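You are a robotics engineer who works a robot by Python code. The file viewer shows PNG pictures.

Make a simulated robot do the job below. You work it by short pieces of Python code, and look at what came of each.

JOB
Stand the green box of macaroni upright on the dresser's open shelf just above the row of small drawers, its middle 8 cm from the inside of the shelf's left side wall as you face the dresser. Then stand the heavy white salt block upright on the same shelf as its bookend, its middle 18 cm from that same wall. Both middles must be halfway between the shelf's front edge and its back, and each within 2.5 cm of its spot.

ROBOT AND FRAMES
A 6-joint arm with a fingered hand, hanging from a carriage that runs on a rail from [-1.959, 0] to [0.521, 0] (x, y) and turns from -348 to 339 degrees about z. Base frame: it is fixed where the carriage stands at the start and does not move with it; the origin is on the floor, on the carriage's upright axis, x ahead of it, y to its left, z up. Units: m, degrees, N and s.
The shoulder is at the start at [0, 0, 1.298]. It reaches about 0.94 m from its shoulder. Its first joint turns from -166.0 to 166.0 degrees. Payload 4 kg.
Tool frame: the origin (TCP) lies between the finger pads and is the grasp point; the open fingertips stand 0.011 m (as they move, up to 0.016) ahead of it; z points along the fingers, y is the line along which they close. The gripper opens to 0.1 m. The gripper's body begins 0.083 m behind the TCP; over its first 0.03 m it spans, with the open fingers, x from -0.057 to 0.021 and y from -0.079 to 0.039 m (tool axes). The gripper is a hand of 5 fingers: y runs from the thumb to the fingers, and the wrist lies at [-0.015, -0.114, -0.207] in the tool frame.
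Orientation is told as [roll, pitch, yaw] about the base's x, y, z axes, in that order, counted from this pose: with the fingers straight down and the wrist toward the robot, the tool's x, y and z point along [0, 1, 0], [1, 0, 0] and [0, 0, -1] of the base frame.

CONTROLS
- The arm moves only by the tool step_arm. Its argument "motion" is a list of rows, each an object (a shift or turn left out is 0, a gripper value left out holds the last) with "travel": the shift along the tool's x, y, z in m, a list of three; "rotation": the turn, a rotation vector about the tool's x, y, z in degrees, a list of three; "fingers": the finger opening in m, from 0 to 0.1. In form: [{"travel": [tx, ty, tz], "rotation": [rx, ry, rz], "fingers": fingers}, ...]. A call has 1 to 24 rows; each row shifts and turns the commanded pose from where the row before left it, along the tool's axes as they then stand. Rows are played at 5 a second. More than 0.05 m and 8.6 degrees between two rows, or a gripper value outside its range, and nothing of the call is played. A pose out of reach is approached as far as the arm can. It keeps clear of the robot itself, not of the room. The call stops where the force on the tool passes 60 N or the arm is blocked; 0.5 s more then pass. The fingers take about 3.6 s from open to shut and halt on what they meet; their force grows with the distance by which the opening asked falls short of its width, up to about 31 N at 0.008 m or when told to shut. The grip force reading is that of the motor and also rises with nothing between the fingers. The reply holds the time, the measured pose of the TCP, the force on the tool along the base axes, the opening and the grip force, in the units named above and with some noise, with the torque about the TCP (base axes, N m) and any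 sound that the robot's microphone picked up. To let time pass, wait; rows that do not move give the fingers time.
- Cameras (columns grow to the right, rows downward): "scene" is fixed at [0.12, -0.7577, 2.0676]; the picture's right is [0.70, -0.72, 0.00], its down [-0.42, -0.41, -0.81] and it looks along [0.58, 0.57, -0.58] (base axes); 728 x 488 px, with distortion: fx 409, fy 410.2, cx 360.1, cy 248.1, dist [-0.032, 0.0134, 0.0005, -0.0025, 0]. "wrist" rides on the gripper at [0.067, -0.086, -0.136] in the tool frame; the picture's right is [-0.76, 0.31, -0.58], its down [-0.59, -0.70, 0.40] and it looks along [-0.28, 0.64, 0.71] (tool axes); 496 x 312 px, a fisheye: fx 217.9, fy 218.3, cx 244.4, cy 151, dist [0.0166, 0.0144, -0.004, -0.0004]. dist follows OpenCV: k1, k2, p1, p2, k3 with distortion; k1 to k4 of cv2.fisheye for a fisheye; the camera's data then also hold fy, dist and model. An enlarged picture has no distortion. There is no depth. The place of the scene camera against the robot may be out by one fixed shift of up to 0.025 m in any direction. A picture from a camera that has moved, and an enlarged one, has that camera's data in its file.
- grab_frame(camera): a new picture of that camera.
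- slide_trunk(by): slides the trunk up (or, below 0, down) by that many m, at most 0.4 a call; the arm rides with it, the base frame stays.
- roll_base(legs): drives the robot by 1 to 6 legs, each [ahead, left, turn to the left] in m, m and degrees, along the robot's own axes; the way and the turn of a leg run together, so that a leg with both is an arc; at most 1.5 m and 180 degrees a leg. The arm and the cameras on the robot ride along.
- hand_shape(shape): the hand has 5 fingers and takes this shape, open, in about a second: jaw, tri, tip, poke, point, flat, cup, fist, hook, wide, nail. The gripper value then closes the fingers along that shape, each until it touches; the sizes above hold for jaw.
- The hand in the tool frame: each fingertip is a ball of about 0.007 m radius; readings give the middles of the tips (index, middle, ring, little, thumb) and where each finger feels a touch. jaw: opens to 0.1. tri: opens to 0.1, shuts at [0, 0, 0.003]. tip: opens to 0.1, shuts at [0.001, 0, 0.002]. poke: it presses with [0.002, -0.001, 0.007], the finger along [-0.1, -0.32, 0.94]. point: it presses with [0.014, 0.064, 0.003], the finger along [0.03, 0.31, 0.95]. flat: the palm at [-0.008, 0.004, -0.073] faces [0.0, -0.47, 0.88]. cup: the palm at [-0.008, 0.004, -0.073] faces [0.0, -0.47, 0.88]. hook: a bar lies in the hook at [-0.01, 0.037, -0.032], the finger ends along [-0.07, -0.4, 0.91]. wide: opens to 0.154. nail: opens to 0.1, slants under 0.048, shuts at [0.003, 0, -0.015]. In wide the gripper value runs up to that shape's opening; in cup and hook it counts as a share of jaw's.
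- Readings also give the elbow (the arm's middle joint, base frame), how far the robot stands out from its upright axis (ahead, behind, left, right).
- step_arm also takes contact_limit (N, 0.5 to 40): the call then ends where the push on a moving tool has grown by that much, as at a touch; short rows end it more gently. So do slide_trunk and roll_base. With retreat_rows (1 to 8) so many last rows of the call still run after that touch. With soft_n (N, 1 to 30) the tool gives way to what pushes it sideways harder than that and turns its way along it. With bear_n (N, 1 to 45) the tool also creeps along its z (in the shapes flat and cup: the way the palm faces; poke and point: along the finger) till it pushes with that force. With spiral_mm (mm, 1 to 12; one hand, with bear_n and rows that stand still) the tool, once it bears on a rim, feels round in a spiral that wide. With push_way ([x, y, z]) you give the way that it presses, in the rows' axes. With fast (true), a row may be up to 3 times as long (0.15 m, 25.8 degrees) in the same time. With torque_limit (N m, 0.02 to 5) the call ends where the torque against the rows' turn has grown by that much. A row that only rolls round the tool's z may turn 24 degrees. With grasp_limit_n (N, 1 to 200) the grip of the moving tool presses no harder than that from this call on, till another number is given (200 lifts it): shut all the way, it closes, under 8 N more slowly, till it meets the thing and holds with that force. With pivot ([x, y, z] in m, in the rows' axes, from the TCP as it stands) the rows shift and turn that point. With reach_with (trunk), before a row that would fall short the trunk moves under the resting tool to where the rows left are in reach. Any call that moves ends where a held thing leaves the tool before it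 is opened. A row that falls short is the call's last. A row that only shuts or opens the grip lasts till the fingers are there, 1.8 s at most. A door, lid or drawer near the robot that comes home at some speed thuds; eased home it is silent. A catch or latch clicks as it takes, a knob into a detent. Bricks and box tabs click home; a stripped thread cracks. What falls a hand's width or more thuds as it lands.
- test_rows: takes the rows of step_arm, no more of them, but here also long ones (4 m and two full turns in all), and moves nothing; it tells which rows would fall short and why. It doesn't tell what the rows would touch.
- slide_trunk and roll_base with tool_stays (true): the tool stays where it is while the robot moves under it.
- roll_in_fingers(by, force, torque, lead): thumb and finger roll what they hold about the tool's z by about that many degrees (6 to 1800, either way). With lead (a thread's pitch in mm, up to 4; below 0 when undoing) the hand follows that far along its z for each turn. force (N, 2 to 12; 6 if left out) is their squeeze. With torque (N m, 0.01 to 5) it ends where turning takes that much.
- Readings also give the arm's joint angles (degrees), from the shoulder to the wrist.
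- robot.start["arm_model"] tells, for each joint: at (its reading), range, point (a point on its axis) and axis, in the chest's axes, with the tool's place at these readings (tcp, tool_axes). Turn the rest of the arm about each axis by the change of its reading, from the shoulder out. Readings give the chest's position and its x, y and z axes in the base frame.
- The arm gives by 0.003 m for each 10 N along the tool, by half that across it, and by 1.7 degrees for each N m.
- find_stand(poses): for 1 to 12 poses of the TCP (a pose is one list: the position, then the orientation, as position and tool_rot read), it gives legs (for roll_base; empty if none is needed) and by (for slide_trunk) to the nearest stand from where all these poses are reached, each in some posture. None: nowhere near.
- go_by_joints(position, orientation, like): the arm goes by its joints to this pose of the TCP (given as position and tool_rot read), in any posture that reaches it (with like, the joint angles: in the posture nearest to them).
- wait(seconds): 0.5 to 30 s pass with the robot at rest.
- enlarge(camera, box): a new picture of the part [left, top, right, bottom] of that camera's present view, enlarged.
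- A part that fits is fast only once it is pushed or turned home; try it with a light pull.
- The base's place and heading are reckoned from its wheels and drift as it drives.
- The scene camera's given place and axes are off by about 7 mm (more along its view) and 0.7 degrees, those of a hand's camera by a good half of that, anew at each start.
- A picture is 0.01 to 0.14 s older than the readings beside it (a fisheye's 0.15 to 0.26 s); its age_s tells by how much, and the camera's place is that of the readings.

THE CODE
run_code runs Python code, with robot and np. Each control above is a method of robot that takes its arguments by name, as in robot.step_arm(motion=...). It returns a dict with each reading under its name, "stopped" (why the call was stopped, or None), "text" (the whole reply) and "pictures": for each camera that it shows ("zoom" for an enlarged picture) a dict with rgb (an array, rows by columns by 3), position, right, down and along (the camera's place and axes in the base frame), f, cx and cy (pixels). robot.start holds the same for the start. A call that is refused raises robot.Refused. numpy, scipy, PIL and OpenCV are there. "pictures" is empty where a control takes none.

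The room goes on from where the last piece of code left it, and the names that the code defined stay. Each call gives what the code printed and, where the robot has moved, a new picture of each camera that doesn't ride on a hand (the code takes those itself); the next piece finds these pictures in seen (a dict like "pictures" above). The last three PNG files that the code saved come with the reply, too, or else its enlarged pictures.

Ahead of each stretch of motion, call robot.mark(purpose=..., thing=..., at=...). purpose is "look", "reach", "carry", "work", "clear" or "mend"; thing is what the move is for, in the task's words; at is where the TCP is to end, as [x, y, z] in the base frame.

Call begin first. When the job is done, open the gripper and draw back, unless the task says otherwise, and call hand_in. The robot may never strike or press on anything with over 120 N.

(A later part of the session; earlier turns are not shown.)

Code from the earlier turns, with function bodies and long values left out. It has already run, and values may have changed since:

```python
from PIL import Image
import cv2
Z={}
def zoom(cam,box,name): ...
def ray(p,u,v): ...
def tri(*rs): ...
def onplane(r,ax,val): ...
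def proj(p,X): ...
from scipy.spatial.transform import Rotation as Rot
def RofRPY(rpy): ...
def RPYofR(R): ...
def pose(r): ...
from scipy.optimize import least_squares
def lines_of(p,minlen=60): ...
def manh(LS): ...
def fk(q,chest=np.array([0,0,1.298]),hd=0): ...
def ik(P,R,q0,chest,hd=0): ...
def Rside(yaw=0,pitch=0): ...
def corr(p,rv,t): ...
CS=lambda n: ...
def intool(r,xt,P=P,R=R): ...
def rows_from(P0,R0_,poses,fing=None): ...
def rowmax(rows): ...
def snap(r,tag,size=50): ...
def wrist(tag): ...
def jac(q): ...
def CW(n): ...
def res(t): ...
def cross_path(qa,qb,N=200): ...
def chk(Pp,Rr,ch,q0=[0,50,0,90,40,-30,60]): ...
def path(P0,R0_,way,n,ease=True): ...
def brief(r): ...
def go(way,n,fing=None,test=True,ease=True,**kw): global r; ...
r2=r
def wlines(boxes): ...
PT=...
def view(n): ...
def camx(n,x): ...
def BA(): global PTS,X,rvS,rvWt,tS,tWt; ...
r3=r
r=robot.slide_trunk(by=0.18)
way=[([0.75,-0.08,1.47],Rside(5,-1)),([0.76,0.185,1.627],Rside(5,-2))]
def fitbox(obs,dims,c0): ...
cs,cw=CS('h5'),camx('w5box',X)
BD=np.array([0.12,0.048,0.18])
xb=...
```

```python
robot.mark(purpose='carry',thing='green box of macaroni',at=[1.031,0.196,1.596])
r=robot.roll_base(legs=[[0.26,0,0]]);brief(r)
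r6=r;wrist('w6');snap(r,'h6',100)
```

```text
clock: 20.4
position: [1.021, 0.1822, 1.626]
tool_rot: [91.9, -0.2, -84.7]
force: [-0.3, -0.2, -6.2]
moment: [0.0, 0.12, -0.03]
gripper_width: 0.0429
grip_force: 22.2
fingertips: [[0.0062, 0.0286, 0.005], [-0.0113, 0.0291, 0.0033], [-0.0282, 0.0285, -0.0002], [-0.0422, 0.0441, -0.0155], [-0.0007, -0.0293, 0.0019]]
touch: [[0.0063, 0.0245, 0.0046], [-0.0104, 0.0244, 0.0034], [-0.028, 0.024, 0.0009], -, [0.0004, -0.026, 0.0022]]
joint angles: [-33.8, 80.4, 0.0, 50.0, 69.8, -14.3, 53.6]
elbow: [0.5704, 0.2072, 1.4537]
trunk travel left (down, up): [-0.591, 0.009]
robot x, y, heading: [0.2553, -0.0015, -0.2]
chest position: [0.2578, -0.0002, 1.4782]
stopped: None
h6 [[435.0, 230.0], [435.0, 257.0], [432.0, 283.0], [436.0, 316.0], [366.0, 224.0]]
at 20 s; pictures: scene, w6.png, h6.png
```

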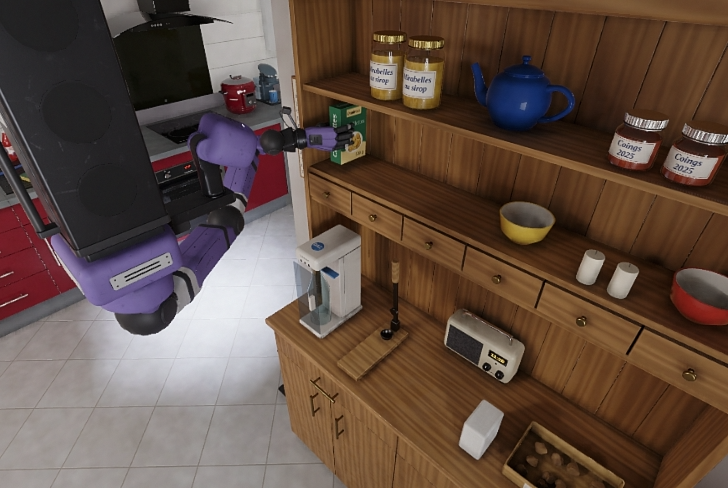

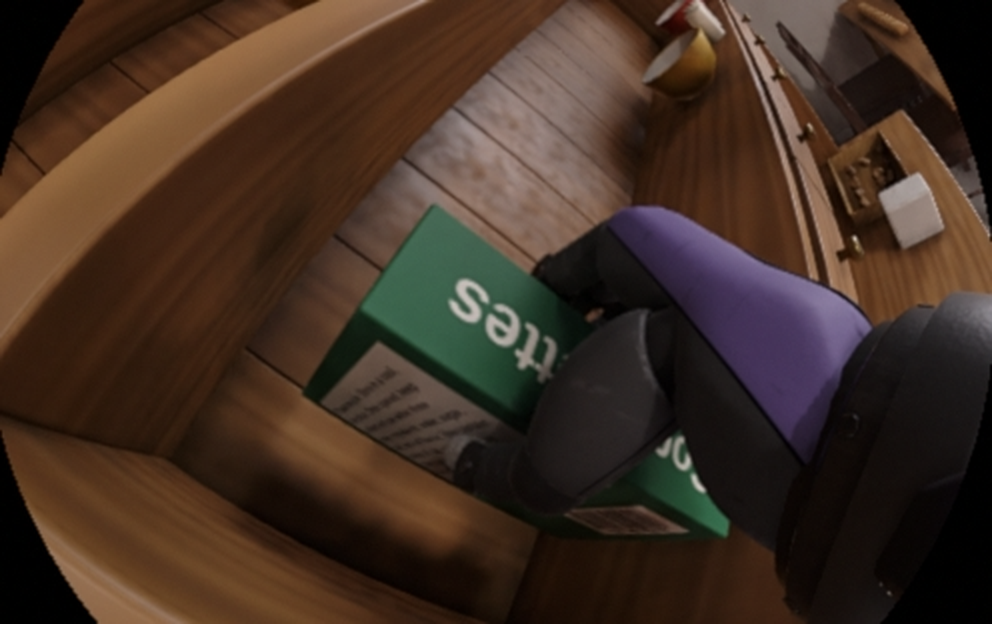

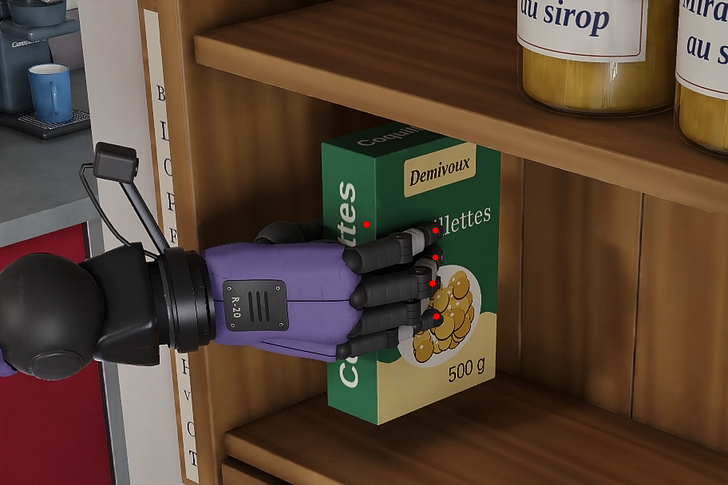

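```python
cs=CS('h6')
fitbox([(cs,(-1,1,1),(321,142)),(cs,(-1,-1,1),(375,158)),(cs,(1,-1,-1),(495,376)),(cs,(-1,-1,-1),(378,425)),(cs,(-1,1,-1),(328,405)),
 (CW('w6'),(-1,-1,1),(216.5,102)),(CW('w6'),(1,1,1),(151,196))],BD,[1.04,0.18,1.6])
P0,Rc=pose(r)
Rl=Rot.from_rotvec([-0.8,-1.2,-0.5],degrees=True).as_matrix()@Rc
robot.mark(purpose='carry',thing='green box of macaroni',at=[1.031,0.195,1.596])
poses=path(P0,Rc,[([1.031,0.195,1.604],Rl)],3)+[(np.array([1.031,0.195,1.604-0.0015*i]),Rl) for i in range(1,12)]
rows=rows_from(P0,Rc,poses)
t=robot.test_rows(motion=rows)['text'];assert t.startswith('every row'),t
r=robot.step_arm(motion=rows,contact_limit=4);brief(r)
r7=r;wrist('w7');snap(r,'h7',100)
```

```text
centre [1.0395 0.1856 1.5975] rot [0.6184 0.947  0.5029] res 0.0015352388821372387
clock: 23.4
position: [1.0307, 0.1935, 1.598]
tool_rot: [92.9, -1.3, -85.3]
force: [0.7, -0.6, -3.2]
moment: [-0.04, 0.09, 0.0]
gripper_width: 0.0429
grip_force: 21.9
fingertips: [[0.0062, 0.0288, 0.0043], [-0.0113, 0.0291, 0.0033], [-0.0282, 0.0285, -0.0002], [-0.0422, 0.0441, -0.0155], [0.001, -0.0307, 0.0022]]
touch: [[0.0061, 0.0234, 0.0039], [-0.0105, 0.0239, 0.0045], [-0.0284, 0.0243, 0.0007], -, [0.0012, -0.0251, 0.0016]]
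joint angles: [-34.2, 79.3, 0.0, 44.6, 68.5, -10.3, 59.6]
elbow: [0.5674, 0.2102, 1.4482]
trunk travel left (down, up): [-0.591, 0.009]
robot x, y, heading: [0.2586, -0.0028, 0.0]
chest position: [0.2587, -0.0005, 1.4793]
stopped in row 11: the force on the tool changed by as much as was asked; the commanded pose now lies on the row's line, as far along as the tool got
stopped: stopped in row 11: the force on the tool changed by as much as was asked; the commanded pose now lies on the row's line, as far along as the tool got
h7 [[432.0, 230.0], [433.0, 256.0], [431.0, 281.0], [435.0, 313.0], [364.0, 221.0]]
at 23 s; pictures: scene, w7.png, h7.png
```

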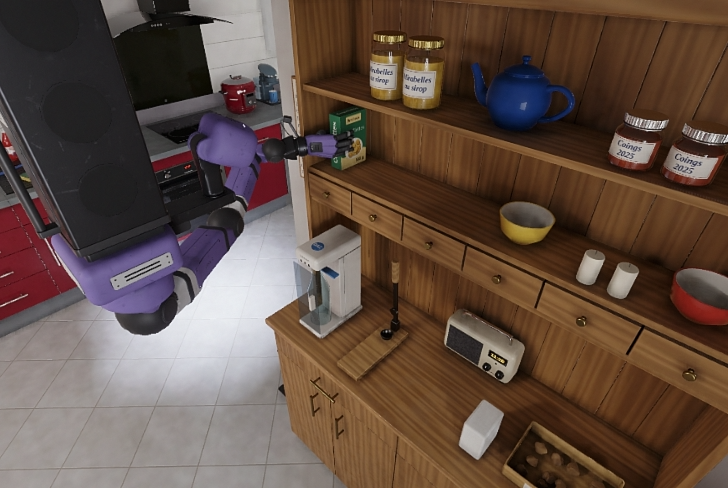

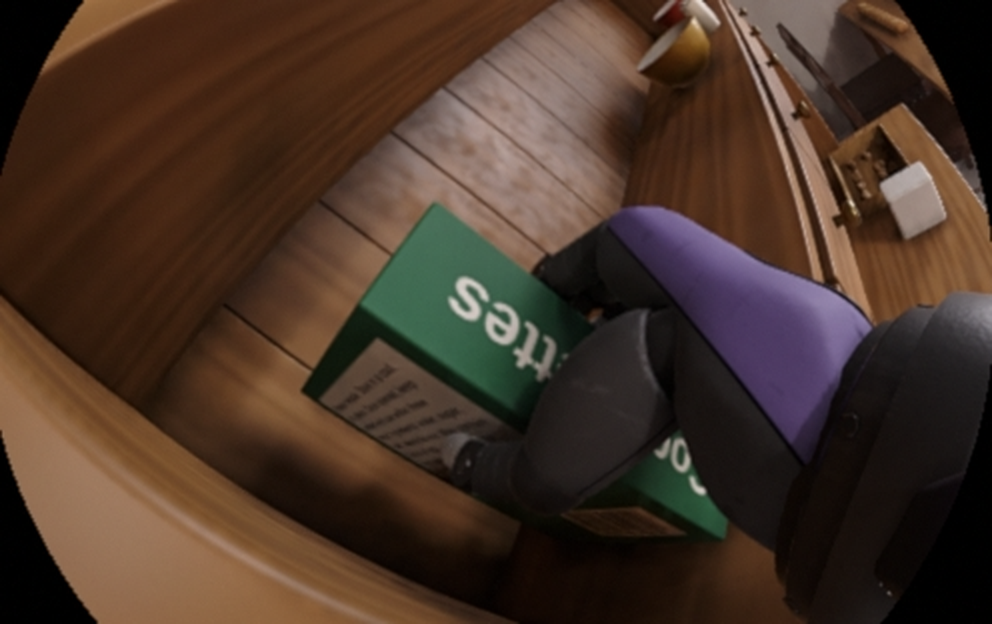

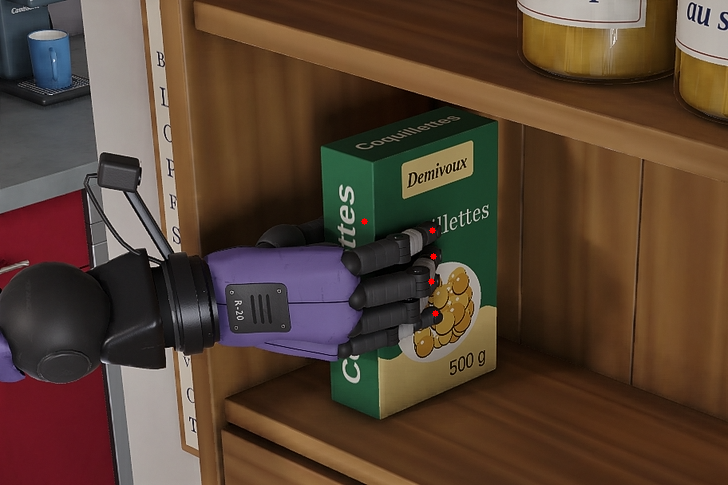

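```python
cs=CS('h7')
b=np.array([onplane(ray(cs,*uv),2,1.479) for uv in [(332,400),(380,419),(496,369)]]);c=(b[0]+b[2])/2
print(b,'centre',c,'from wall',0.2785-c[1],'off middle',c[0]-1.048)
print('bowl',onplane(ray(CS('zsh3'),283,98),2,1.479+0.06))
for cx in (0.13,0.17,0.205):
  print(cx)
  for Pp,yw,pt in [([0.81,-0.42,1.35],0,0),([0.825,-0.3,1.5],0,0),([0.845,-0.2,1.59],0,0),([0.845,-0.2,1.59],8,0),([0.845,-0.2,1.59],8,-5),([0.9,-0.08,1.6],8,0),([0.84,0.0,1.6],3,0),([0.84,0.08,1.6],3,0),([0.92,0.085,1.6],3,0),([0.96,0.05,1.6],3,0),([1.032,0.098,1.59],3,0),([1.032,0.098,1.57],3,0)]:
    print('  ',Pp,yw,pt,*chk(Pp,Rside(yw,pt),[cx,0,1.478]))
  for cz in (1.15,1.2,1.25,1.3):
    print('   pick',cz,*chk([0.813,-0.5525,0.99],Rside(3),[cx,0,cz],[50,30,0,60,-15,0,90]),fk(chk([0.813,-0.5525,0.99],Rside(3),[cx,0,cz],[50,30,0,60,-15,0,90])[0],np.array([cx,0,cz]))[2][2])
```

```text
[[0.9917 0.2224 1.479 ]
 [0.9934 0.1754 1.479 ]
 [1.1114 0.1746 1.479 ]] centre [1.0515 0.1985 1.479 ] from wall 0.07998921184866103 off middle 0.0035304352449527787
bowl [ 1.0449 -0.443   1.539 ]
0.13
   [0.81, -0.42, 1.35] 0 0 [ 32.  38.   0.  81.   6. -29.  87.] 0.0 -0.12
   [0.825, -0.3, 1.5] 0 0 [ 16.  48.   0.  95.  32. -48.  65.] 0.0 -0.078
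   [0.845, -0.2, 1.59] 0 0 [  2.  61.   0.  91.  56. -47.  42.] 0.0 -0.089
   [0.845, -0.2, 1.59] 8 0 [  7.  58.   0.  96.  42. -57.  53.] 0.0 -0.061
   [0.845, -0.2, 1.59] 8 -5 [  8.  55.   0.  97.  35. -52.  62.] 0.0 -0.069
   [0.9, -0.08, 1.6] 8 0 [ -7.  65.   0.  82.  53. -43.  48.] 0.0 -0.104
   [0.84, 0.0, 1.6] 3 0 [-20.  65.   0.  90.  73. -32.  30.] 0.0 -0.122
   [0.84, 0.08, 1.6] 3 0 [-28.  67.   0.  82.  75. -24.  33.] 0.0 -0.117
   [0.92, 0.085, 1.6] 3 0 [-25.  76.   0.  56.  66. -20.  52.] 0.0 -0.082
   [0.96, 0.05, 1.6] 3 0 [-20.  80.   0.  44.  59. -19.  61.] 0.0 -0.063
   [1.032, 0.098, 1.59] 3 0 [-19.  92.   0.  12.  46.  -9.  80.] 0.0357 -0.0
   [1.032, 0.098, 1.57] 3 0 [-19.  91.   0.  12.  47.  -8.  81.] 0.0339 -0.0
   pick 1.15 [ 45.  54.   0.  45. -11.  -9.  92.] 0.0 -0.072 [ 0.3579 -0.228   0.9622]
   pick 1.2 [ 45.  55.   0.  35. -11.   0.  90.] 0.0 -0.05 [ 0.3602 -0.2302  1.0178]
   pick 1.25 [ 45.  61.   0.  12. -11.  15.  87.] 0.0036 0.0 [ 0.3724 -0.2424  1.1028]
   pick 1.3 [44. 58.  0. 12. -9. 16. 87.] 0.0208 0.0 [ 0.3707 -0.2325  1.1351]
0.17
   [0.81, -0.42, 1.35] 0 0 [ 35.  33.   0.  90.   3. -33.  89.] 0.0 -0.108
   [0.825, -0.3, 1.5] 0 0 [ 17.  44.   0. 104.  34. -53.  62.] 0.0 -0.063
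   [0.845, -0.2, 1.59] 0 0 [  2.  59.   0. 101.  64. -50.  32.] 0.0 -0.077
   [0.845, -0.2, 1.59] 8 0 [  7.  57.   0. 104.  51. -61.  43.] 0.0 -0.049
   [0.845, -0.2, 1.59] 8 -5 [  8.  53.   0. 105.  41. -57.  55.] 0.0 -0.055
   [0.9, -0.08, 1.6] 8 0 [ -8.  63.   0.  92.  60. -46.  38.] 0.0 -0.092
   [0.84, 0.0, 1.6] 3 0 [-22.  63.   0. 100.  79. -32.  21.] 0.0 -0.114
   [0.84, 0.08, 1.6] 3 0 [-31.  65.   0.  93.  80. -23.  24.] 0.0 -0.123
   [0.92, 0.085, 1.6] 3 0 [-27.  71.   0.  70.  71. -22.  42.] 0.0 -0.102
   [0.96, 0.05, 1.6] 3 0 [-22.  74.   0.  62.  64. -24.  50.] 0.0 -0.092
   [1.032, 0.098, 1.59] 3 0 [-22.  93.   0.  12.  55.  -8.  78.] 0.0106 -0.0
   [1.032, 0.098, 1.57] 3 0 [-22.  91.   0.  12.  55.  -7.  79.] 0.0088 -0.0
   pick 1.15 [ 48.  47.   0.  58. -15. -15.  94.] 0.0 -0.095 [ 0.3687 -0.2208  0.9243]
   pick 1.2 [ 48.  46.   0.  51. -14.  -7.  92.] 0.0 -0.081 [ 0.3661 -0.2178  0.9691]
   pick 1.25 [ 48.  47.   0.  40. -14.   2.  89.] 0.0 -0.06 [ 0.3687 -0.2208  1.0243]
   pick 1.3 [ 48.  57.   0.  13. -15.  20.  85.] 0.0008 -0.0 [ 0.392  -0.2466  1.1293]
0.205
   [0.81, -0.42, 1.35] 0 0 [ 38.  29.   0.  97.  -1. -36.  90.] 0.0 -0.099
   [0.825, -0.3, 1.5] 0 0 [ 18.  41.   0. 111.  36. -57.  58.] 0.0 -0.05
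   [0.845, -0.2, 1.59] 0 0 [  1.  59.   0. 108.  72. -52.  22.] 0.0 -0.067
   [0.845, -0.2, 1.59] 8 0 [  6.  56.   0. 111.  62. -64.  30.] 0.0 -0.04
   [0.845, -0.2, 1.59] 8 -5 [  8.  51.   0. 113.  48. -61.  47.] 0.0 -0.044
   [0.9, -0.08, 1.6] 8 0 [ -9.  61.   0. 100.  68. -48.  29.] 0.0 -0.083
   [0.84, 0.0, 1.6] 3 0 [-24.  62.   0. 108.  84. -31.  12.] 0.0 -0.108
   [0.84, 0.08, 1.6] 3 0 [-33.  63.   0. 101.  84. -22.  17.] 0.0 -0.123
   [0.92, 0.085, 1.6] 3 0 [-29.  68.   0.  81.  75. -23.  35.] 0.0 -0.114
   [0.96, 0.05, 1.6] 3 0 [-23.  70.   0.  73.  69. -26.  42.] 0.0 -0.109
   [1.032, 0.098, 1.59] 3 0 [-24.  83.   0.  36.  61. -15.  65.] 0.0 -0.045
   [1.032, 0.098, 1.57] 3 0 [-24.  80.   0.  38.  61. -14.  65.] 0.0 -0.049
   pick 1.15 [ 51.  43.   0.  67. -18. -18.  96.] 0.0 -0.108 [ 0.3816 -0.2181  0.9041]
   pick 1.2 [ 51.  41.   0.  61. -17. -11.  93.] 0.0 -0.096 [ 0.3761 -0.2113  0.9445]
   pick 1.25 [ 51.  41.   0.  52. -17.  -3.  91.] 0.0 -0.08 [ 0.3761 -0.2113  0.9945]
   pick 1.3 [ 51.  43.   0.  39. -17.   7.  88.] 0.0 -0.055 [ 0.3816 -0.2181  1.0541]
at 23 s; pictures: none, as the robot has not moved
```

```python
robot.mark(purpose='clear',thing='green box of macaroni',at=[0.976,0.194,1.597])
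P0,Rc=pose(r)
rows=rows_from(P0,Rc,[(P0+[0,0,-0.001],Rc)])+[{'fingers':0.085}]
r=robot.step_arm(motion=rows);brief(r)
assert r['gripper_width']>0.078 and r['stopped'] is None
r=robot.roll_base(legs=[[-0.055,0,0]]);brief(r)
r8=r;wrist('w8');snap(r,'h8',110)
```

```text
clock: 25.3
position: [1.0302, 0.1932, 1.5976]
tool_rot: [93.0, -1.2, -85.3]
force: [0.4, 0.1, -0.2]
moment: [0.0, 0.01, -0.04]
gripper_width: 0.0852
grip_force: 0.0
fingertips: [[0.0061, 0.0498, 0.0011], [-0.0109, 0.0488, 0.0044], [-0.0276, 0.0497, 0.0003], [-0.0423, 0.0516, -0.0207], [0.0003, -0.0515, 0.0026]]
joint angles: [-34.2, 78.9, 0.0, 45.1, 68.5, -10.3, 59.5]
elbow: [0.5677, 0.2098, 1.4444]
trunk travel left (down, up): [-0.591, 0.009]
robot x, y, heading: [0.2586, -0.0028, 0.0]
chest position: [0.2588, -0.0005, 1.4793]
stopped: None
clock: 26.5
position: [0.9748, 0.1917, 1.5955]
tool_rot: [92.9, -1.2, -85.4]
force: [-0.4, 0.4, 0.7]
moment: [0.01, -0.04, -0.02]
gripper_width: 0.0852
grip_force: 0.0
fingertips: [[0.0061, 0.0498, 0.0011], [-0.0109, 0.0488, 0.0044], [-0.0276, 0.0497, 0.0003], [-0.0425, 0.0476, -0.0179], [0.0003, -0.0515, 0.0026]]
joint angles: [-34.2, 78.9, 0.0, 45.1, 68.5, -10.3, 59.5]
elbow: [0.5138, 0.2068, 1.4453]
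trunk travel left (down, up): [-0.591, 0.009]
robot x, y, heading: [0.2018, 0.0001, 0.2]
chest position: [0.2039, 0.0002, 1.4779]
stopped: None
h8 [[448.0, 237.0], [452.0, 257.0], [451.0, 281.0], [433.0, 309.0], [347.0, 214.0]]
at 26 s; pictures: scene, w8.png, h8.png
```

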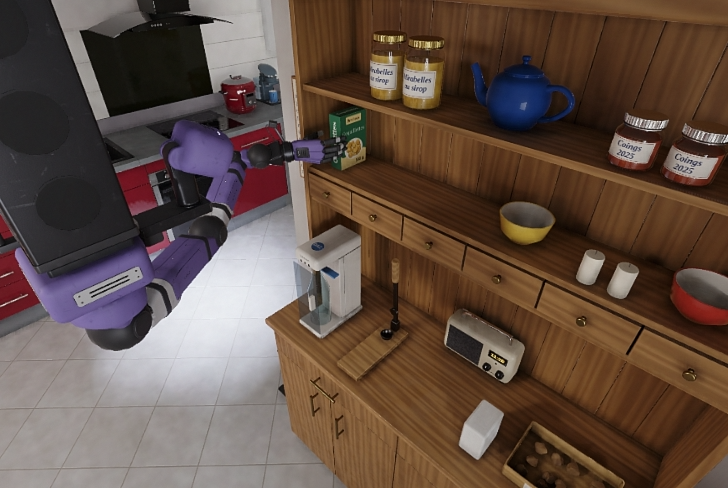

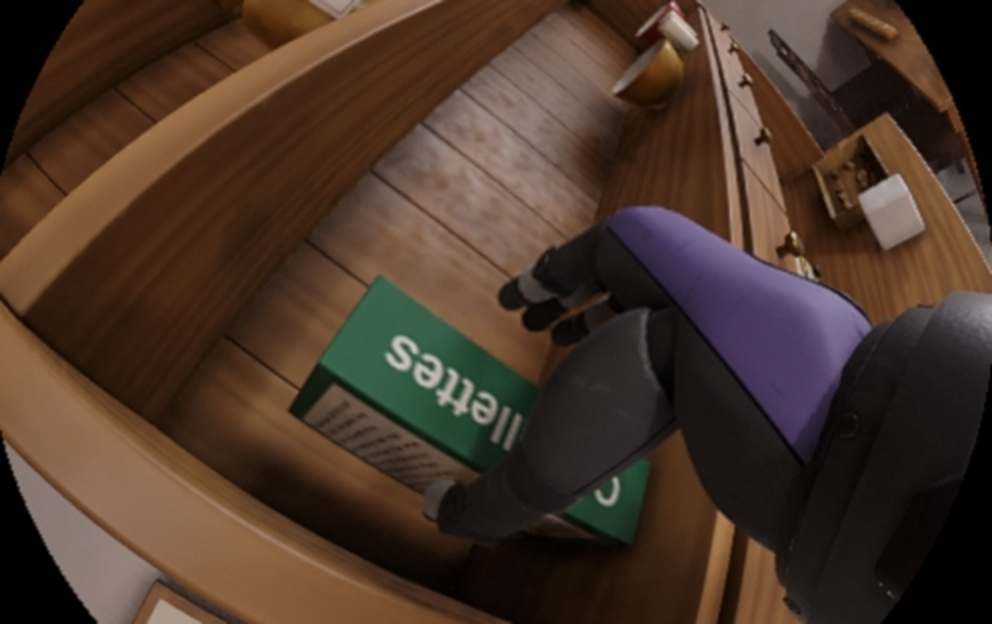

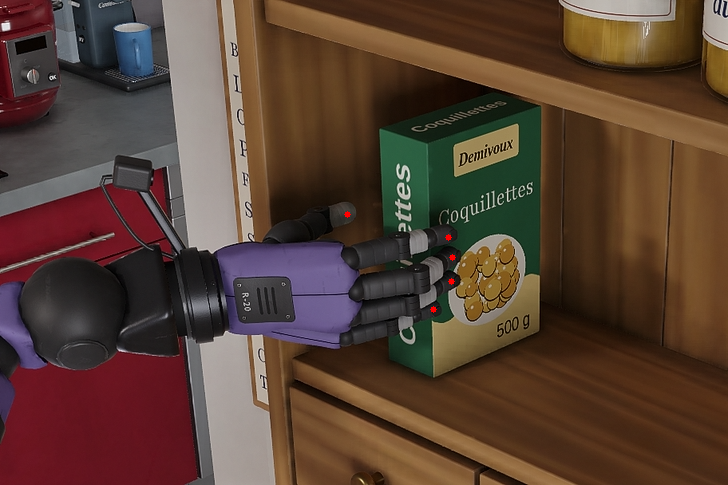

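```python
for tag,rr,items in (('h2',r2,[('idx PIP',(451,299),0.014),('idx MCP',(373,355),0.006),('idx DIP',(505,286),0.006),('idx tip',(530,272),0.006),('mid PIP',(481,355),-0.003),('th IP',(292,150),0.009),('th MCP',(269,218),0),('th bulge inner',(289,265),0),('th base inner',(278,305),0),('th tip',(328,126),0),('palm',(320,310),0.006)]),
                     ('h3',r3,[('idx PIP',(415,270),0.014),('idx MCP',(358,325),0.006),('mid PIP',(440,311),-0.003),('th MCP',(266,220),0),('th bulge inner',(283,250),0)])):
    for n,uv,xt in items: print(tag,n,intool(ray(CS(tag),*uv),xt,*pose(rr)))
wayA=[([0.945,0.175,1.598],Rside(5,-2)),([0.92,0.08,1.598],Rside(5,-2)),([0.865,-0.12,1.585],Rside(4,-2)),([0.80,-0.36,1.45],Rside(3,-1)),([0.735,-0.553,1.224],Rside(2))]
q=r['joint angles']
for Pp,Rr in path(*pose(r),wayA,23):
    c=chk(Pp,Rr,[0.204,0,1.478],q);q=c[0];print(Pp,*c)
```

```text
h2 idx PIP [ 0.014   0.0399 -0.036 ]
h2 idx MCP [ 0.006   0.0274 -0.0719]
h2 idx DIP [ 0.006   0.0508 -0.0129]
h2 idx tip [ 0.006   0.055  -0.0011]
h2 mid PIP [-0.003   0.0586 -0.0397]
h2 th IP [ 0.009  -0.0596 -0.0195]
h2 th MCP [ 0.     -0.0497 -0.0469]
h2 th bulge inner [ 0.     -0.0284 -0.0588]
h2 th base inner [ 0.    -0.02  -0.076]
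h2 th tip [ 0.     -0.0593  0.0048]
h2 palm [ 0.006  -0.0023 -0.0698]
h3 idx PIP [ 0.014   0.0334 -0.0348]
h3 idx MCP [ 0.006   0.0268 -0.0724]
h3 mid PIP [-0.003   0.0501 -0.0359]
h3 th MCP [ 0.     -0.048  -0.0495]
h3 th bulge inner [ 0.     -0.0304 -0.0581]
[0.9604 0.185  1.5967] [-34.  76.   0.  54.  70. -13.  54.] 0.0 -0.072
[0.9367 0.1654 1.5986] [-34.  72.   0.  66.  72. -16.  46.] 0.0 -0.092
[0.9238 0.1245 1.5987] [-31.  68.   0.  77.  73. -21.  40.] 0.0 -0.109
[0.9197 0.0766 1.598 ] [-27.  65.   0.  84.  72. -25.  36.] 0.0 -0.121
[0.9125 0.0307 1.5977] [-23.  63.   0.  90.  71. -30.  33.] 0.0 -0.123
[ 0.9016 -0.0124  1.5971] [-19.  62.   0.  96.  71. -35.  30.] 0.0 -0.113
[ 0.8884 -0.0535  1.595 ] [-14.  60.   0. 101.  71. -39.  28.] 0.0 -0.1
[ 0.8743 -0.0933  1.5903] [-10.  58.   0. 105.  71. -44.  26.] 0.0 -0.087
[ 0.8608 -0.1326  1.5818] [ -5.  56.   0. 109.  69. -49.  27.] 0.0 -0.074
[ 0.8488 -0.1718  1.5689] [  0.  53.   0. 111.  65. -53.  30.] 0.0 -0.062
[ 0.838  -0.2106  1.552 ] [  6.  49.   0. 113.  58. -57.  37.] 0.0 -0.052
[ 0.8281 -0.2487  1.5316] [ 12.  45.   0. 114.  45. -59.  49.] 0.0 -0.045
[ 0.8189 -0.2857  1.5082] [ 20.  40.   0. 114.  29. -60.  65.] 0.0 -0.043
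[ 0.81   -0.3213  1.4822] [ 27.  37.   0. 113.  13. -58.  79.] 0.0 -0.048
[ 0.8013 -0.3552  1.4542] [ 33.  34.   0. 110.   2. -53.  89.] 0.0 -0.058
[ 0.7924 -0.3871  1.4247] [ 38.  32.   0. 107.  -6. -48.  95.] 0.0 -0.07
[ 0.7833 -0.4172  1.3938] [ 42.  31.   0. 103. -11. -43.  98.] 0.0 -0.084
[ 0.774  -0.4457  1.3619] [ 46.  29.   0.  99. -14. -37.  99.] 0.0 -0.098
[ 0.7646 -0.473   1.329 ] [ 49.  29.   0.  93. -17. -31.  99.] 0.0 -0.112
[ 0.7551 -0.4994  1.2955] [ 52.  29.   0.  87. -19. -25.  98.] 0.0 -0.124
[ 0.7456 -0.5251  1.2616] [ 55.  30.   0.  80. -21. -18.  97.] 0.0 -0.12
[ 0.7384 -0.5441  1.236 ] [ 57.  31.   0.  74. -22. -13.  95.] 0.0 -0.111
[ 0.735 -0.553  1.224] [ 58.  31.   0.  70. -23. -11.  95.] 0.0 -0.106
at 26 s; pictures: none, as the robot has not moved
```

```python
robot.mark(purpose='reach',thing='white salt block',at=[0.82,-0.553,0.994])
wayA=[([0.945,0.178,1.598],Rside(5,-3)),([0.92,0.08,1.598],Rside(4,-3)),([0.865,-0.12,1.585],Rside(2,-3)),([0.80,-0.36,1.45],Rside(3,-2)),([0.735,-0.553,1.224],Rside(8))]
go(wayA,23,fing=[None]*5+list(np.linspace(0.088,0.1,4))+[None]*14)
assert r['stopped'] is None and np.linalg.norm(np.array(r['position'])-[0.735,-0.553,1.224])<0.008
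r=robot.slide_trunk(by=-0.23);brief(r)
r9=r;wrist('w9');snap(r,'h9',90)
zoom('wrist',[150,120,280,250],'w9salt')
```

```text
(23, np.float64(0.04909808905529981), np.float64(0.7756746056148939))
clock: 31.5
position: [0.7332, -0.5516, 1.2244]
tool_rot: [90.3, -0.1, -81.9]
force: [0.9, -0.7, -0.7]
moment: [0.0, 0.0, 0.02]
gripper_width: 0.0996
grip_force: 0.1
fingertips: [[0.0061, 0.055, 0.0005], [-0.0109, 0.0567, 0.0041], [-0.0268, 0.0573, -0.0002], [-0.0427, 0.0541, -0.0213], [-0.0002, -0.0576, 0.0023]]
joint angles: [60.8, 34.6, 0.0, 64.6, -32.5, -7.5, 95.1]
elbow: [0.3202, -0.2104, 1.1952]
trunk travel left (down, up): [-0.591, 0.009]
robot x, y, heading: [0.2016, 0.0001, 0.2]
chest position: [0.2036, 0.0002, 1.4779]
stopped: None
clock: 34.8
position: [0.7333, -0.5512, 0.9934]
tool_rot: [90.2, 0.0, -81.9]
force: [-0.2, -0.1, 0.1]
moment: [-0.02, 0.01, 0.01]
gripper_width: 0.0996
grip_force: 0.1
fingertips: [[0.0061, 0.055, 0.0005], [-0.0109, 0.0567, 0.0041], [-0.0268, 0.0573, -0.0002], [-0.0427, 0.0541, -0.0213], [-0.0002, -0.0576, 0.0023]]
joint angles: [60.7, 34.5, 0.0, 65.1, -32.3, -7.9, 95.3]
elbow: [0.3187, -0.2089, 0.9634]
trunk travel left (down, up): [-0.361, 0.239]
robot x, y, heading: [0.2016, 0.0001, 0.2]
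chest position: [0.2038, 0.0003, 1.2478]
stopped: None
h9 [[494.0, 282.0], [494.0, 296.0], [486.0, 319.0], [458.0, 366.0], [286.0, 160.0]]
w9salt (496, 496, 3) {'position': array([ 0.5858, -0.4851,  1.0608]), 'right': array([-0.5235, -0.3858, -0.7597]), 'down': array([ 0.2979,  0.7525, -0.5875]), 'along': array([ 0.7983, -0.5338, -0.279 ]), 'f': 738.5, 'cx': 365.6, 'cy': 112.6, 'age_s': 0.178}
at 35 s; pictures: scene, w9.png, h9.png, w9salt.png
```

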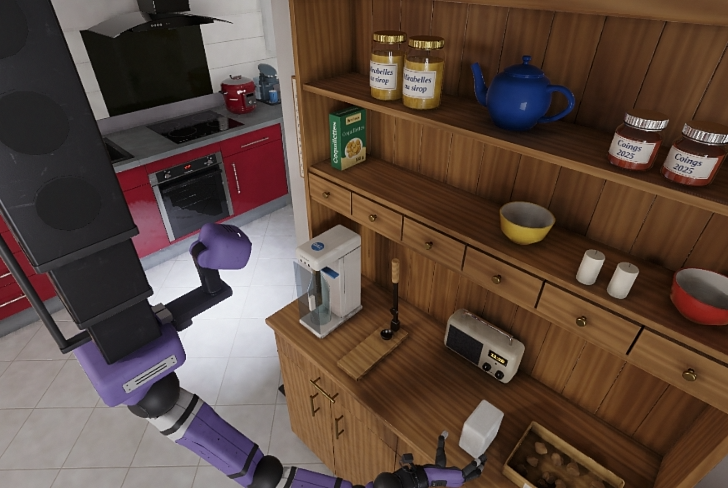

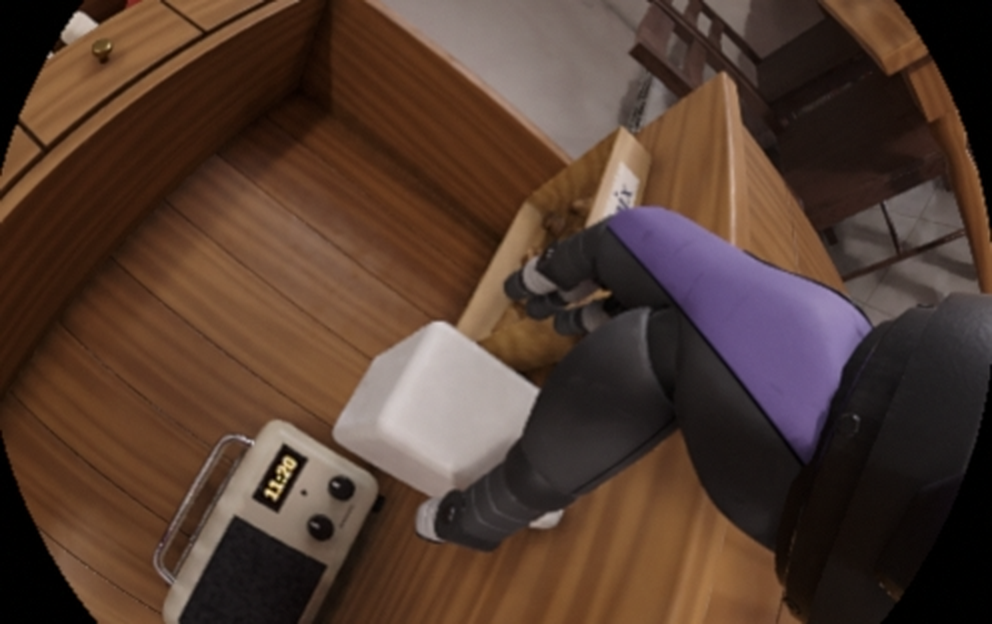

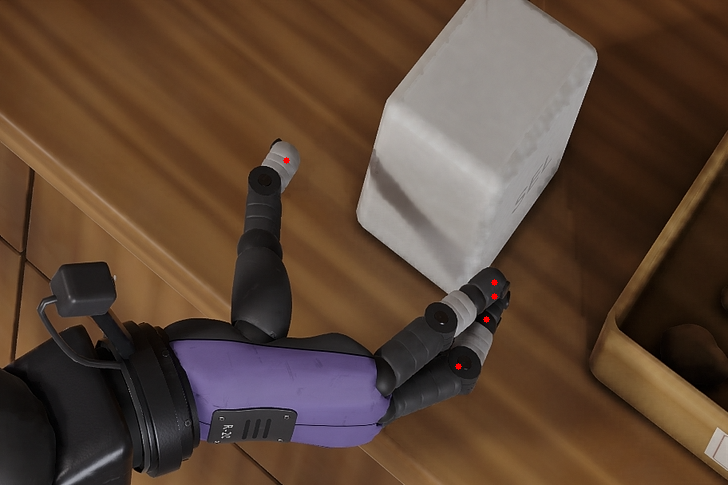

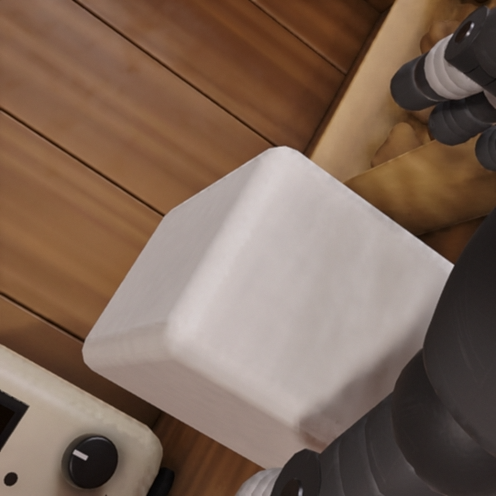

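```python
cs=CS('h9');im=Z['h9']['rgb'].copy()
def rect(x0,x1,y0,y1,z): return np.array([[x0,y0,z],[x1,y0,z],[x1,y1,z],[x0,y1,z]])
for z in (0.9005,1.0205): cv2.polylines(im,[proj(cs,rect(0.7755,0.8805,-0.5853,-0.5203,z)).round().astype(np.int32)],True,(0,255,0),1)
P0,Rc=pose(r);sh=P0-np.array([0.821,-0.553,P0[2]])
cv2.polylines(im,[proj(cs,rect(0.7755,0.8805,-0.5853,-0.5203,0.997)+sh).round().astype(np.int32)],True,(255,255,0),1)
Image.fromarray(im).resize((1456,970),Image.LANCZOS).save('fit.png')
cw=CW('w9salt');im=Z['w9salt']['rgb'].copy()
for z in (0.9005,1.0205): cv2.polylines(im,[proj(cw,rect(0.7755,0.8805,-0.5853,-0.5203,z)).round().astype(np.int32)],True,(0,255,0),1)
Image.fromarray(im).save('fit2.png')
```

```text
at 35 s; pictures: fit.png, fit2.png
```

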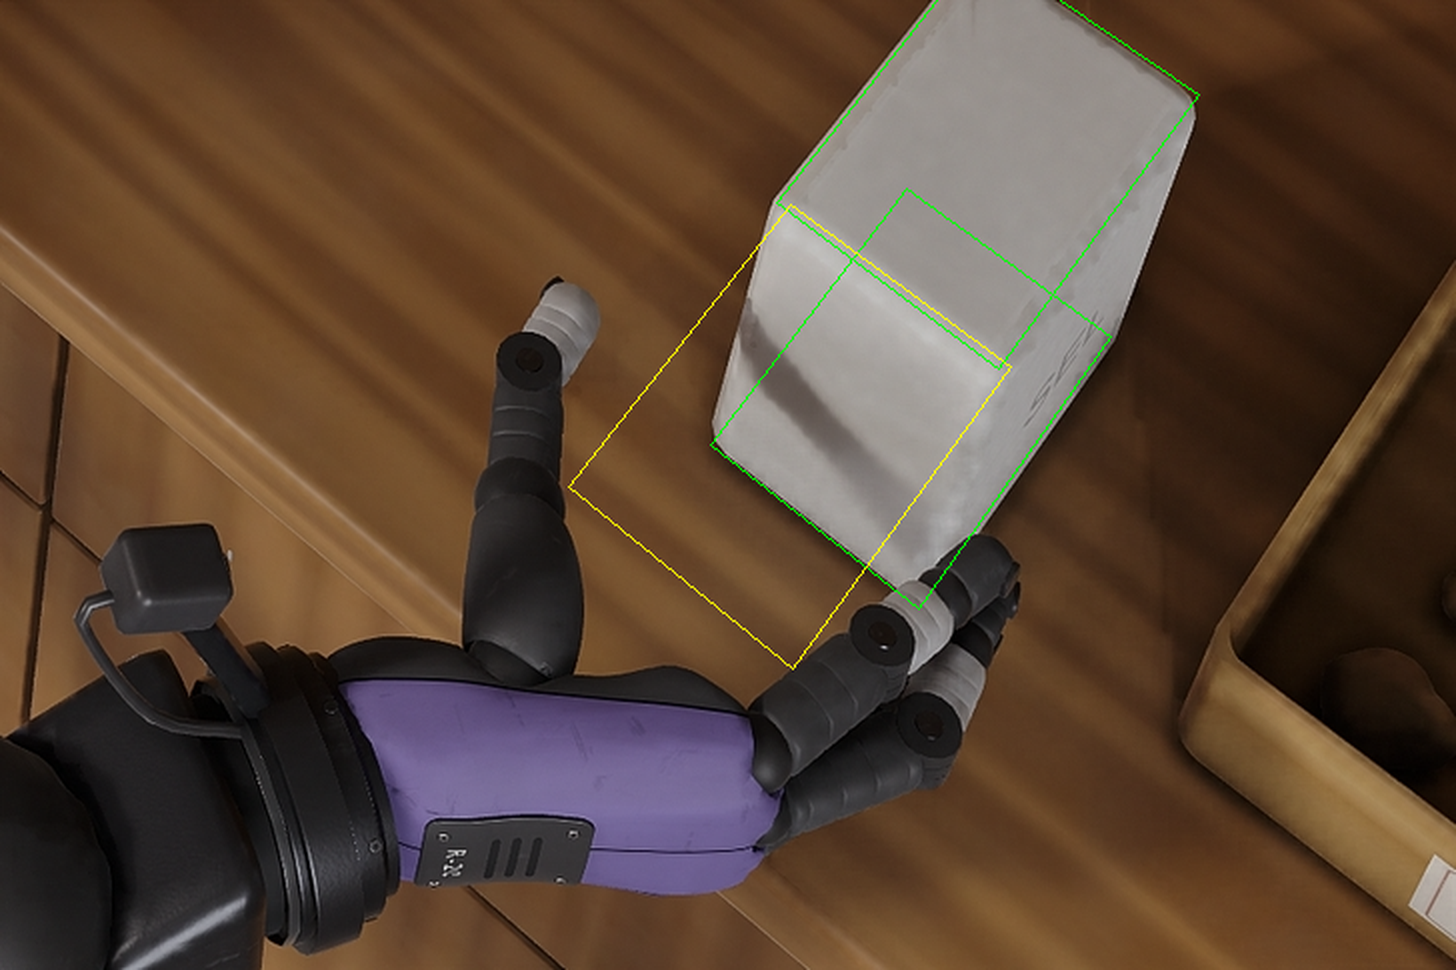

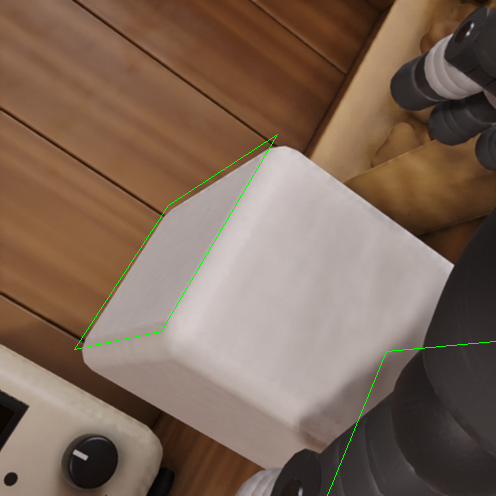

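```python
robot.mark(purpose='reach',thing='white salt block',at=[0.816,-0.5525,0.994])
go([([0.816,-0.5525,0.994],Rside(7))],6)
assert r['stopped'] is None and np.linalg.norm(r['force'])<5
r=robot.step_arm(motion=[{'fingers':0.0},{'fingers':0.0}],grasp_limit_n=200);brief(r)
r10=r;wrist('wA');snap(r,'hA',90)
```

```text
(6, np.float64(0.01969342696839825), np.float64(0.2661984379259723))
clock: 36.3
position: [0.8155, -0.554, 0.9924]
tool_rot: [89.7, 0.1, -83.2]
force: [-0.1, 0.2, -0.4]
moment: [-0.01, -0.02, -0.01]
gripper_width: 0.0996
grip_force: 0.0
fingertips: [[0.0061, 0.055, 0.0005], [-0.0109, 0.0567, 0.0041], [-0.0268, 0.0573, -0.0002], [-0.0427, 0.0541, -0.0213], [-0.0002, -0.0576, 0.0023]]
joint angles: [52.5, 44.2, 0.0, 47.3, -22.4, -1.6, 90.4]
elbow: [0.3761, -0.2268, 1.0078]
trunk travel left (down, up): [-0.361, 0.239]
robot x, y, heading: [0.2016, 0.0001, 0.2]
chest position: [0.2038, 0.0003, 1.2477]
stopped: None
clock: 38.6
position: [0.8154, -0.5543, 0.9929]
tool_rot: [89.8, -0.1, -82.9]
force: [0.9, -1.8, -0.5]
mean force: [-0.16, -0.52, 0.19]
moment: [0.01, -0.06, 0.21]
gripper_width: 0.0631
grip_force: 31.2
fingertips: [[0.0051, 0.0409, 0.0043], [-0.0114, 0.0386, 0.0041], [-0.0275, 0.0388, 0.0006], [-0.043, 0.0505, -0.0187], [-0.0004, -0.0399, 0.0028]]
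touch: [[0.0094, 0.0284, -0.0445], [-0.0112, 0.0342, 0.0037], [-0.028, 0.0337, 0.0008], -, [-0.0001, -0.0359, 0.0023]]
joint angles: [52.6, 44.4, 0.0, 46.9, -22.8, -1.4, 90.3]
elbow: [0.3772, -0.2303, 1.0074]
trunk travel left (down, up): [-0.361, 0.239]
robot x, y, heading: [0.2016, 0.0001, 0.2]
chest position: [0.2038, 0.0001, 1.2477]
stopped: None
hA [[463.0, 233.0], [453.0, 248.0], [445.0, 269.0], [447.0, 326.0], [317.0, 156.0]]
at 39 s; pictures: scene, wA.png, hA.png
```

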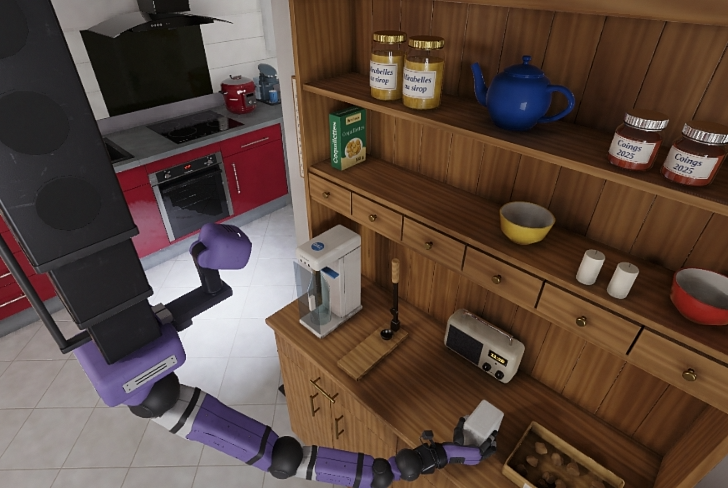

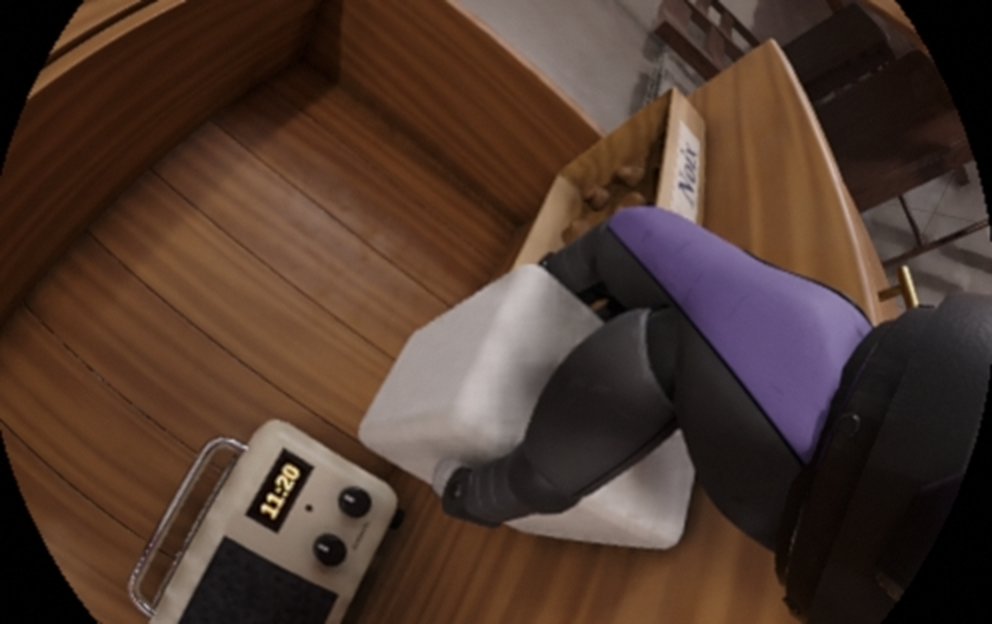

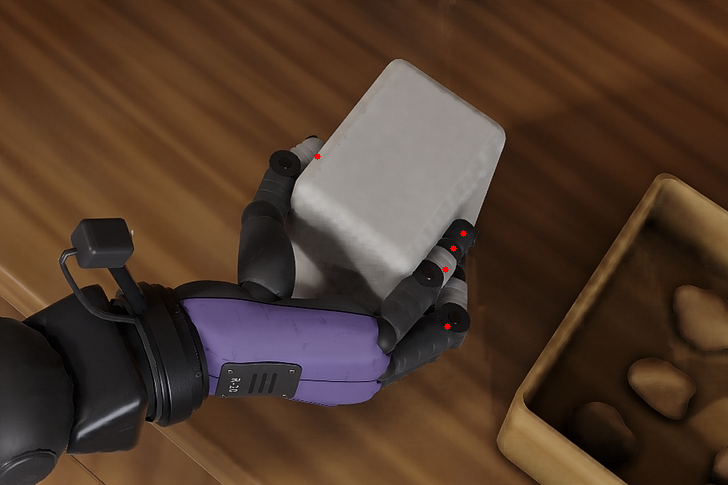

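```python
robot.mark(purpose='carry',thing='white salt block',at=[1.036,0.098,1.572])
r=robot.slide_trunk(by=0.03);brief(r)
r11=r;wrist('wB');snap(r,'hB',90)
```

```text
clock: 39.7
position: [0.8135, -0.5528, 1.021]
tool_rot: [89.2, 0.3, -83.1]
force: [-0.2, -0.2, -18.3]
moment: [0.05, 0.17, 0.0]
gripper_width: 0.0619
grip_force: 31.2
fingertips: [[0.0033, 0.0403, 0.0044], [-0.013, 0.0397, 0.004], [-0.0277, 0.0408, -0.0008], [-0.043, 0.0519, -0.02], [-0.0071, -0.0403, 0.0026]]
touch: [[0.008, 0.0286, -0.0437], [-0.0131, 0.036, 0.004], [-0.0289, 0.0361, 0.0006], [-0.0478, 0.0301, -0.0486], [-0.0073, -0.0369, 0.0011]]
joint angles: [52.5, 44.0, 0.0, 48.0, -22.5, -2.5, 90.5]
elbow: [0.3773, -0.2277, 1.0388]
trunk travel left (down, up): [-0.391, 0.209]
robot x, y, heading: [0.2016, 0.0001, 0.2]
chest position: [0.203, 0.0015, 1.2772]
stopped: None
hB [[463.0, 232.0], [455.0, 249.0], [447.0, 273.0], [448.0, 329.0], [313.0, 160.0]]
at 40 s; pictures: scene, wB.png, hB.png
```

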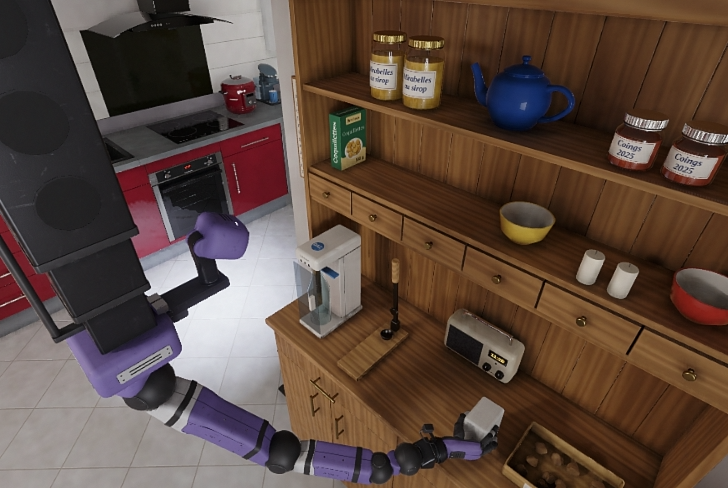

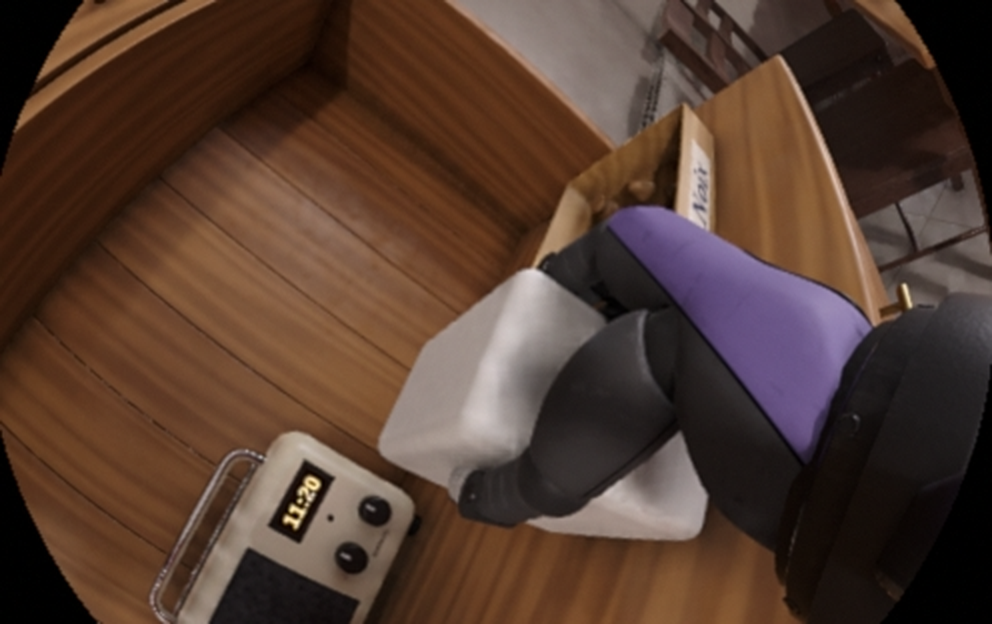

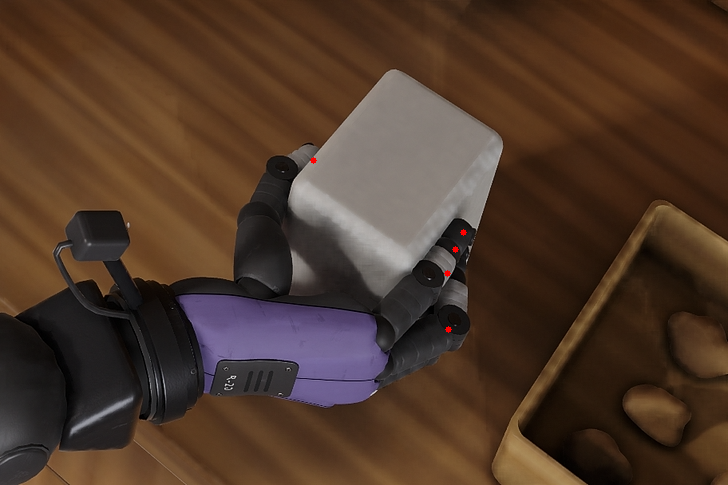

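```python
a=zoom('wrist',[180,120,360,285],'wB1')
r=robot.wait(seconds=1.0);brief(r)
b=zoom('wrist',[180,120,360,285],'wB2')
Image.fromarray(np.clip(np.abs(a['rgb'].astype(int)-b['rgb'])*4,0,255).astype(np.uint8)).save('diff.png')
```

```text
wB1 (496, 496, 3) {'position': array([ 0.6693, -0.4847,  1.088 ]), 'right': array([-0.5458, -0.3702, -0.7517]), 'down': array([ 0.3054,  0.7476, -0.5899]), 'along': array([ 0.7803, -0.5515, -0.295 ]), 'f': 486.7, 'cx': 168.7, 'cy': 96.9, 'age_s': 0.178}
clock: 40.7
position: [0.8134, -0.5524, 1.0212]
tool_rot: [89.5, 0.2, -83.2]
force: [0.5, -0.6, -18.3]
mean force: [-0.16, -0.08, -18.38]
moment: [0.01, 0.17, 0.04]
gripper_width: 0.0619
grip_force: 31.5
fingertips: [[0.0033, 0.0403, 0.0044], [-0.013, 0.0397, 0.004], [-0.0277, 0.0408, -0.0008], [-0.043, 0.0519, -0.02], [-0.0071, -0.0403, 0.0026]]
touch: [[0.0083, 0.0291, -0.0441], [-0.0129, 0.0366, 0.0039], [-0.0287, 0.0362, 0.0016], [-0.0468, 0.0313, -0.0493], [-0.0061, -0.0362, 0.0024]]
joint angles: [52.5, 43.9, 0.0, 47.9, -22.5, -2.1, 90.6]
elbow: [0.3773, -0.2277, 1.0388]
trunk travel left (down, up): [-0.391, 0.209]
robot x, y, heading: [0.2016, 0.0001, 0.2]
chest position: [0.2029, 0.0016, 1.2773]
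stopped: None
wB2 (496, 496, 3) {'position': array([ 0.6683, -0.484 ,  1.0893]), 'right': array([-0.5435, -0.3699, -0.7535]), 'down': array([ 0.3069,  0.7479, -0.5887]), 'along': array([ 0.7813, -0.5511, -0.293 ]), 'f': 486.7, 'cx': 168.7, 'cy': 96.9, 'age_s': 0.177}
at 41 s; pictures: scene, wB1.png, wB2.png, diff.png
```

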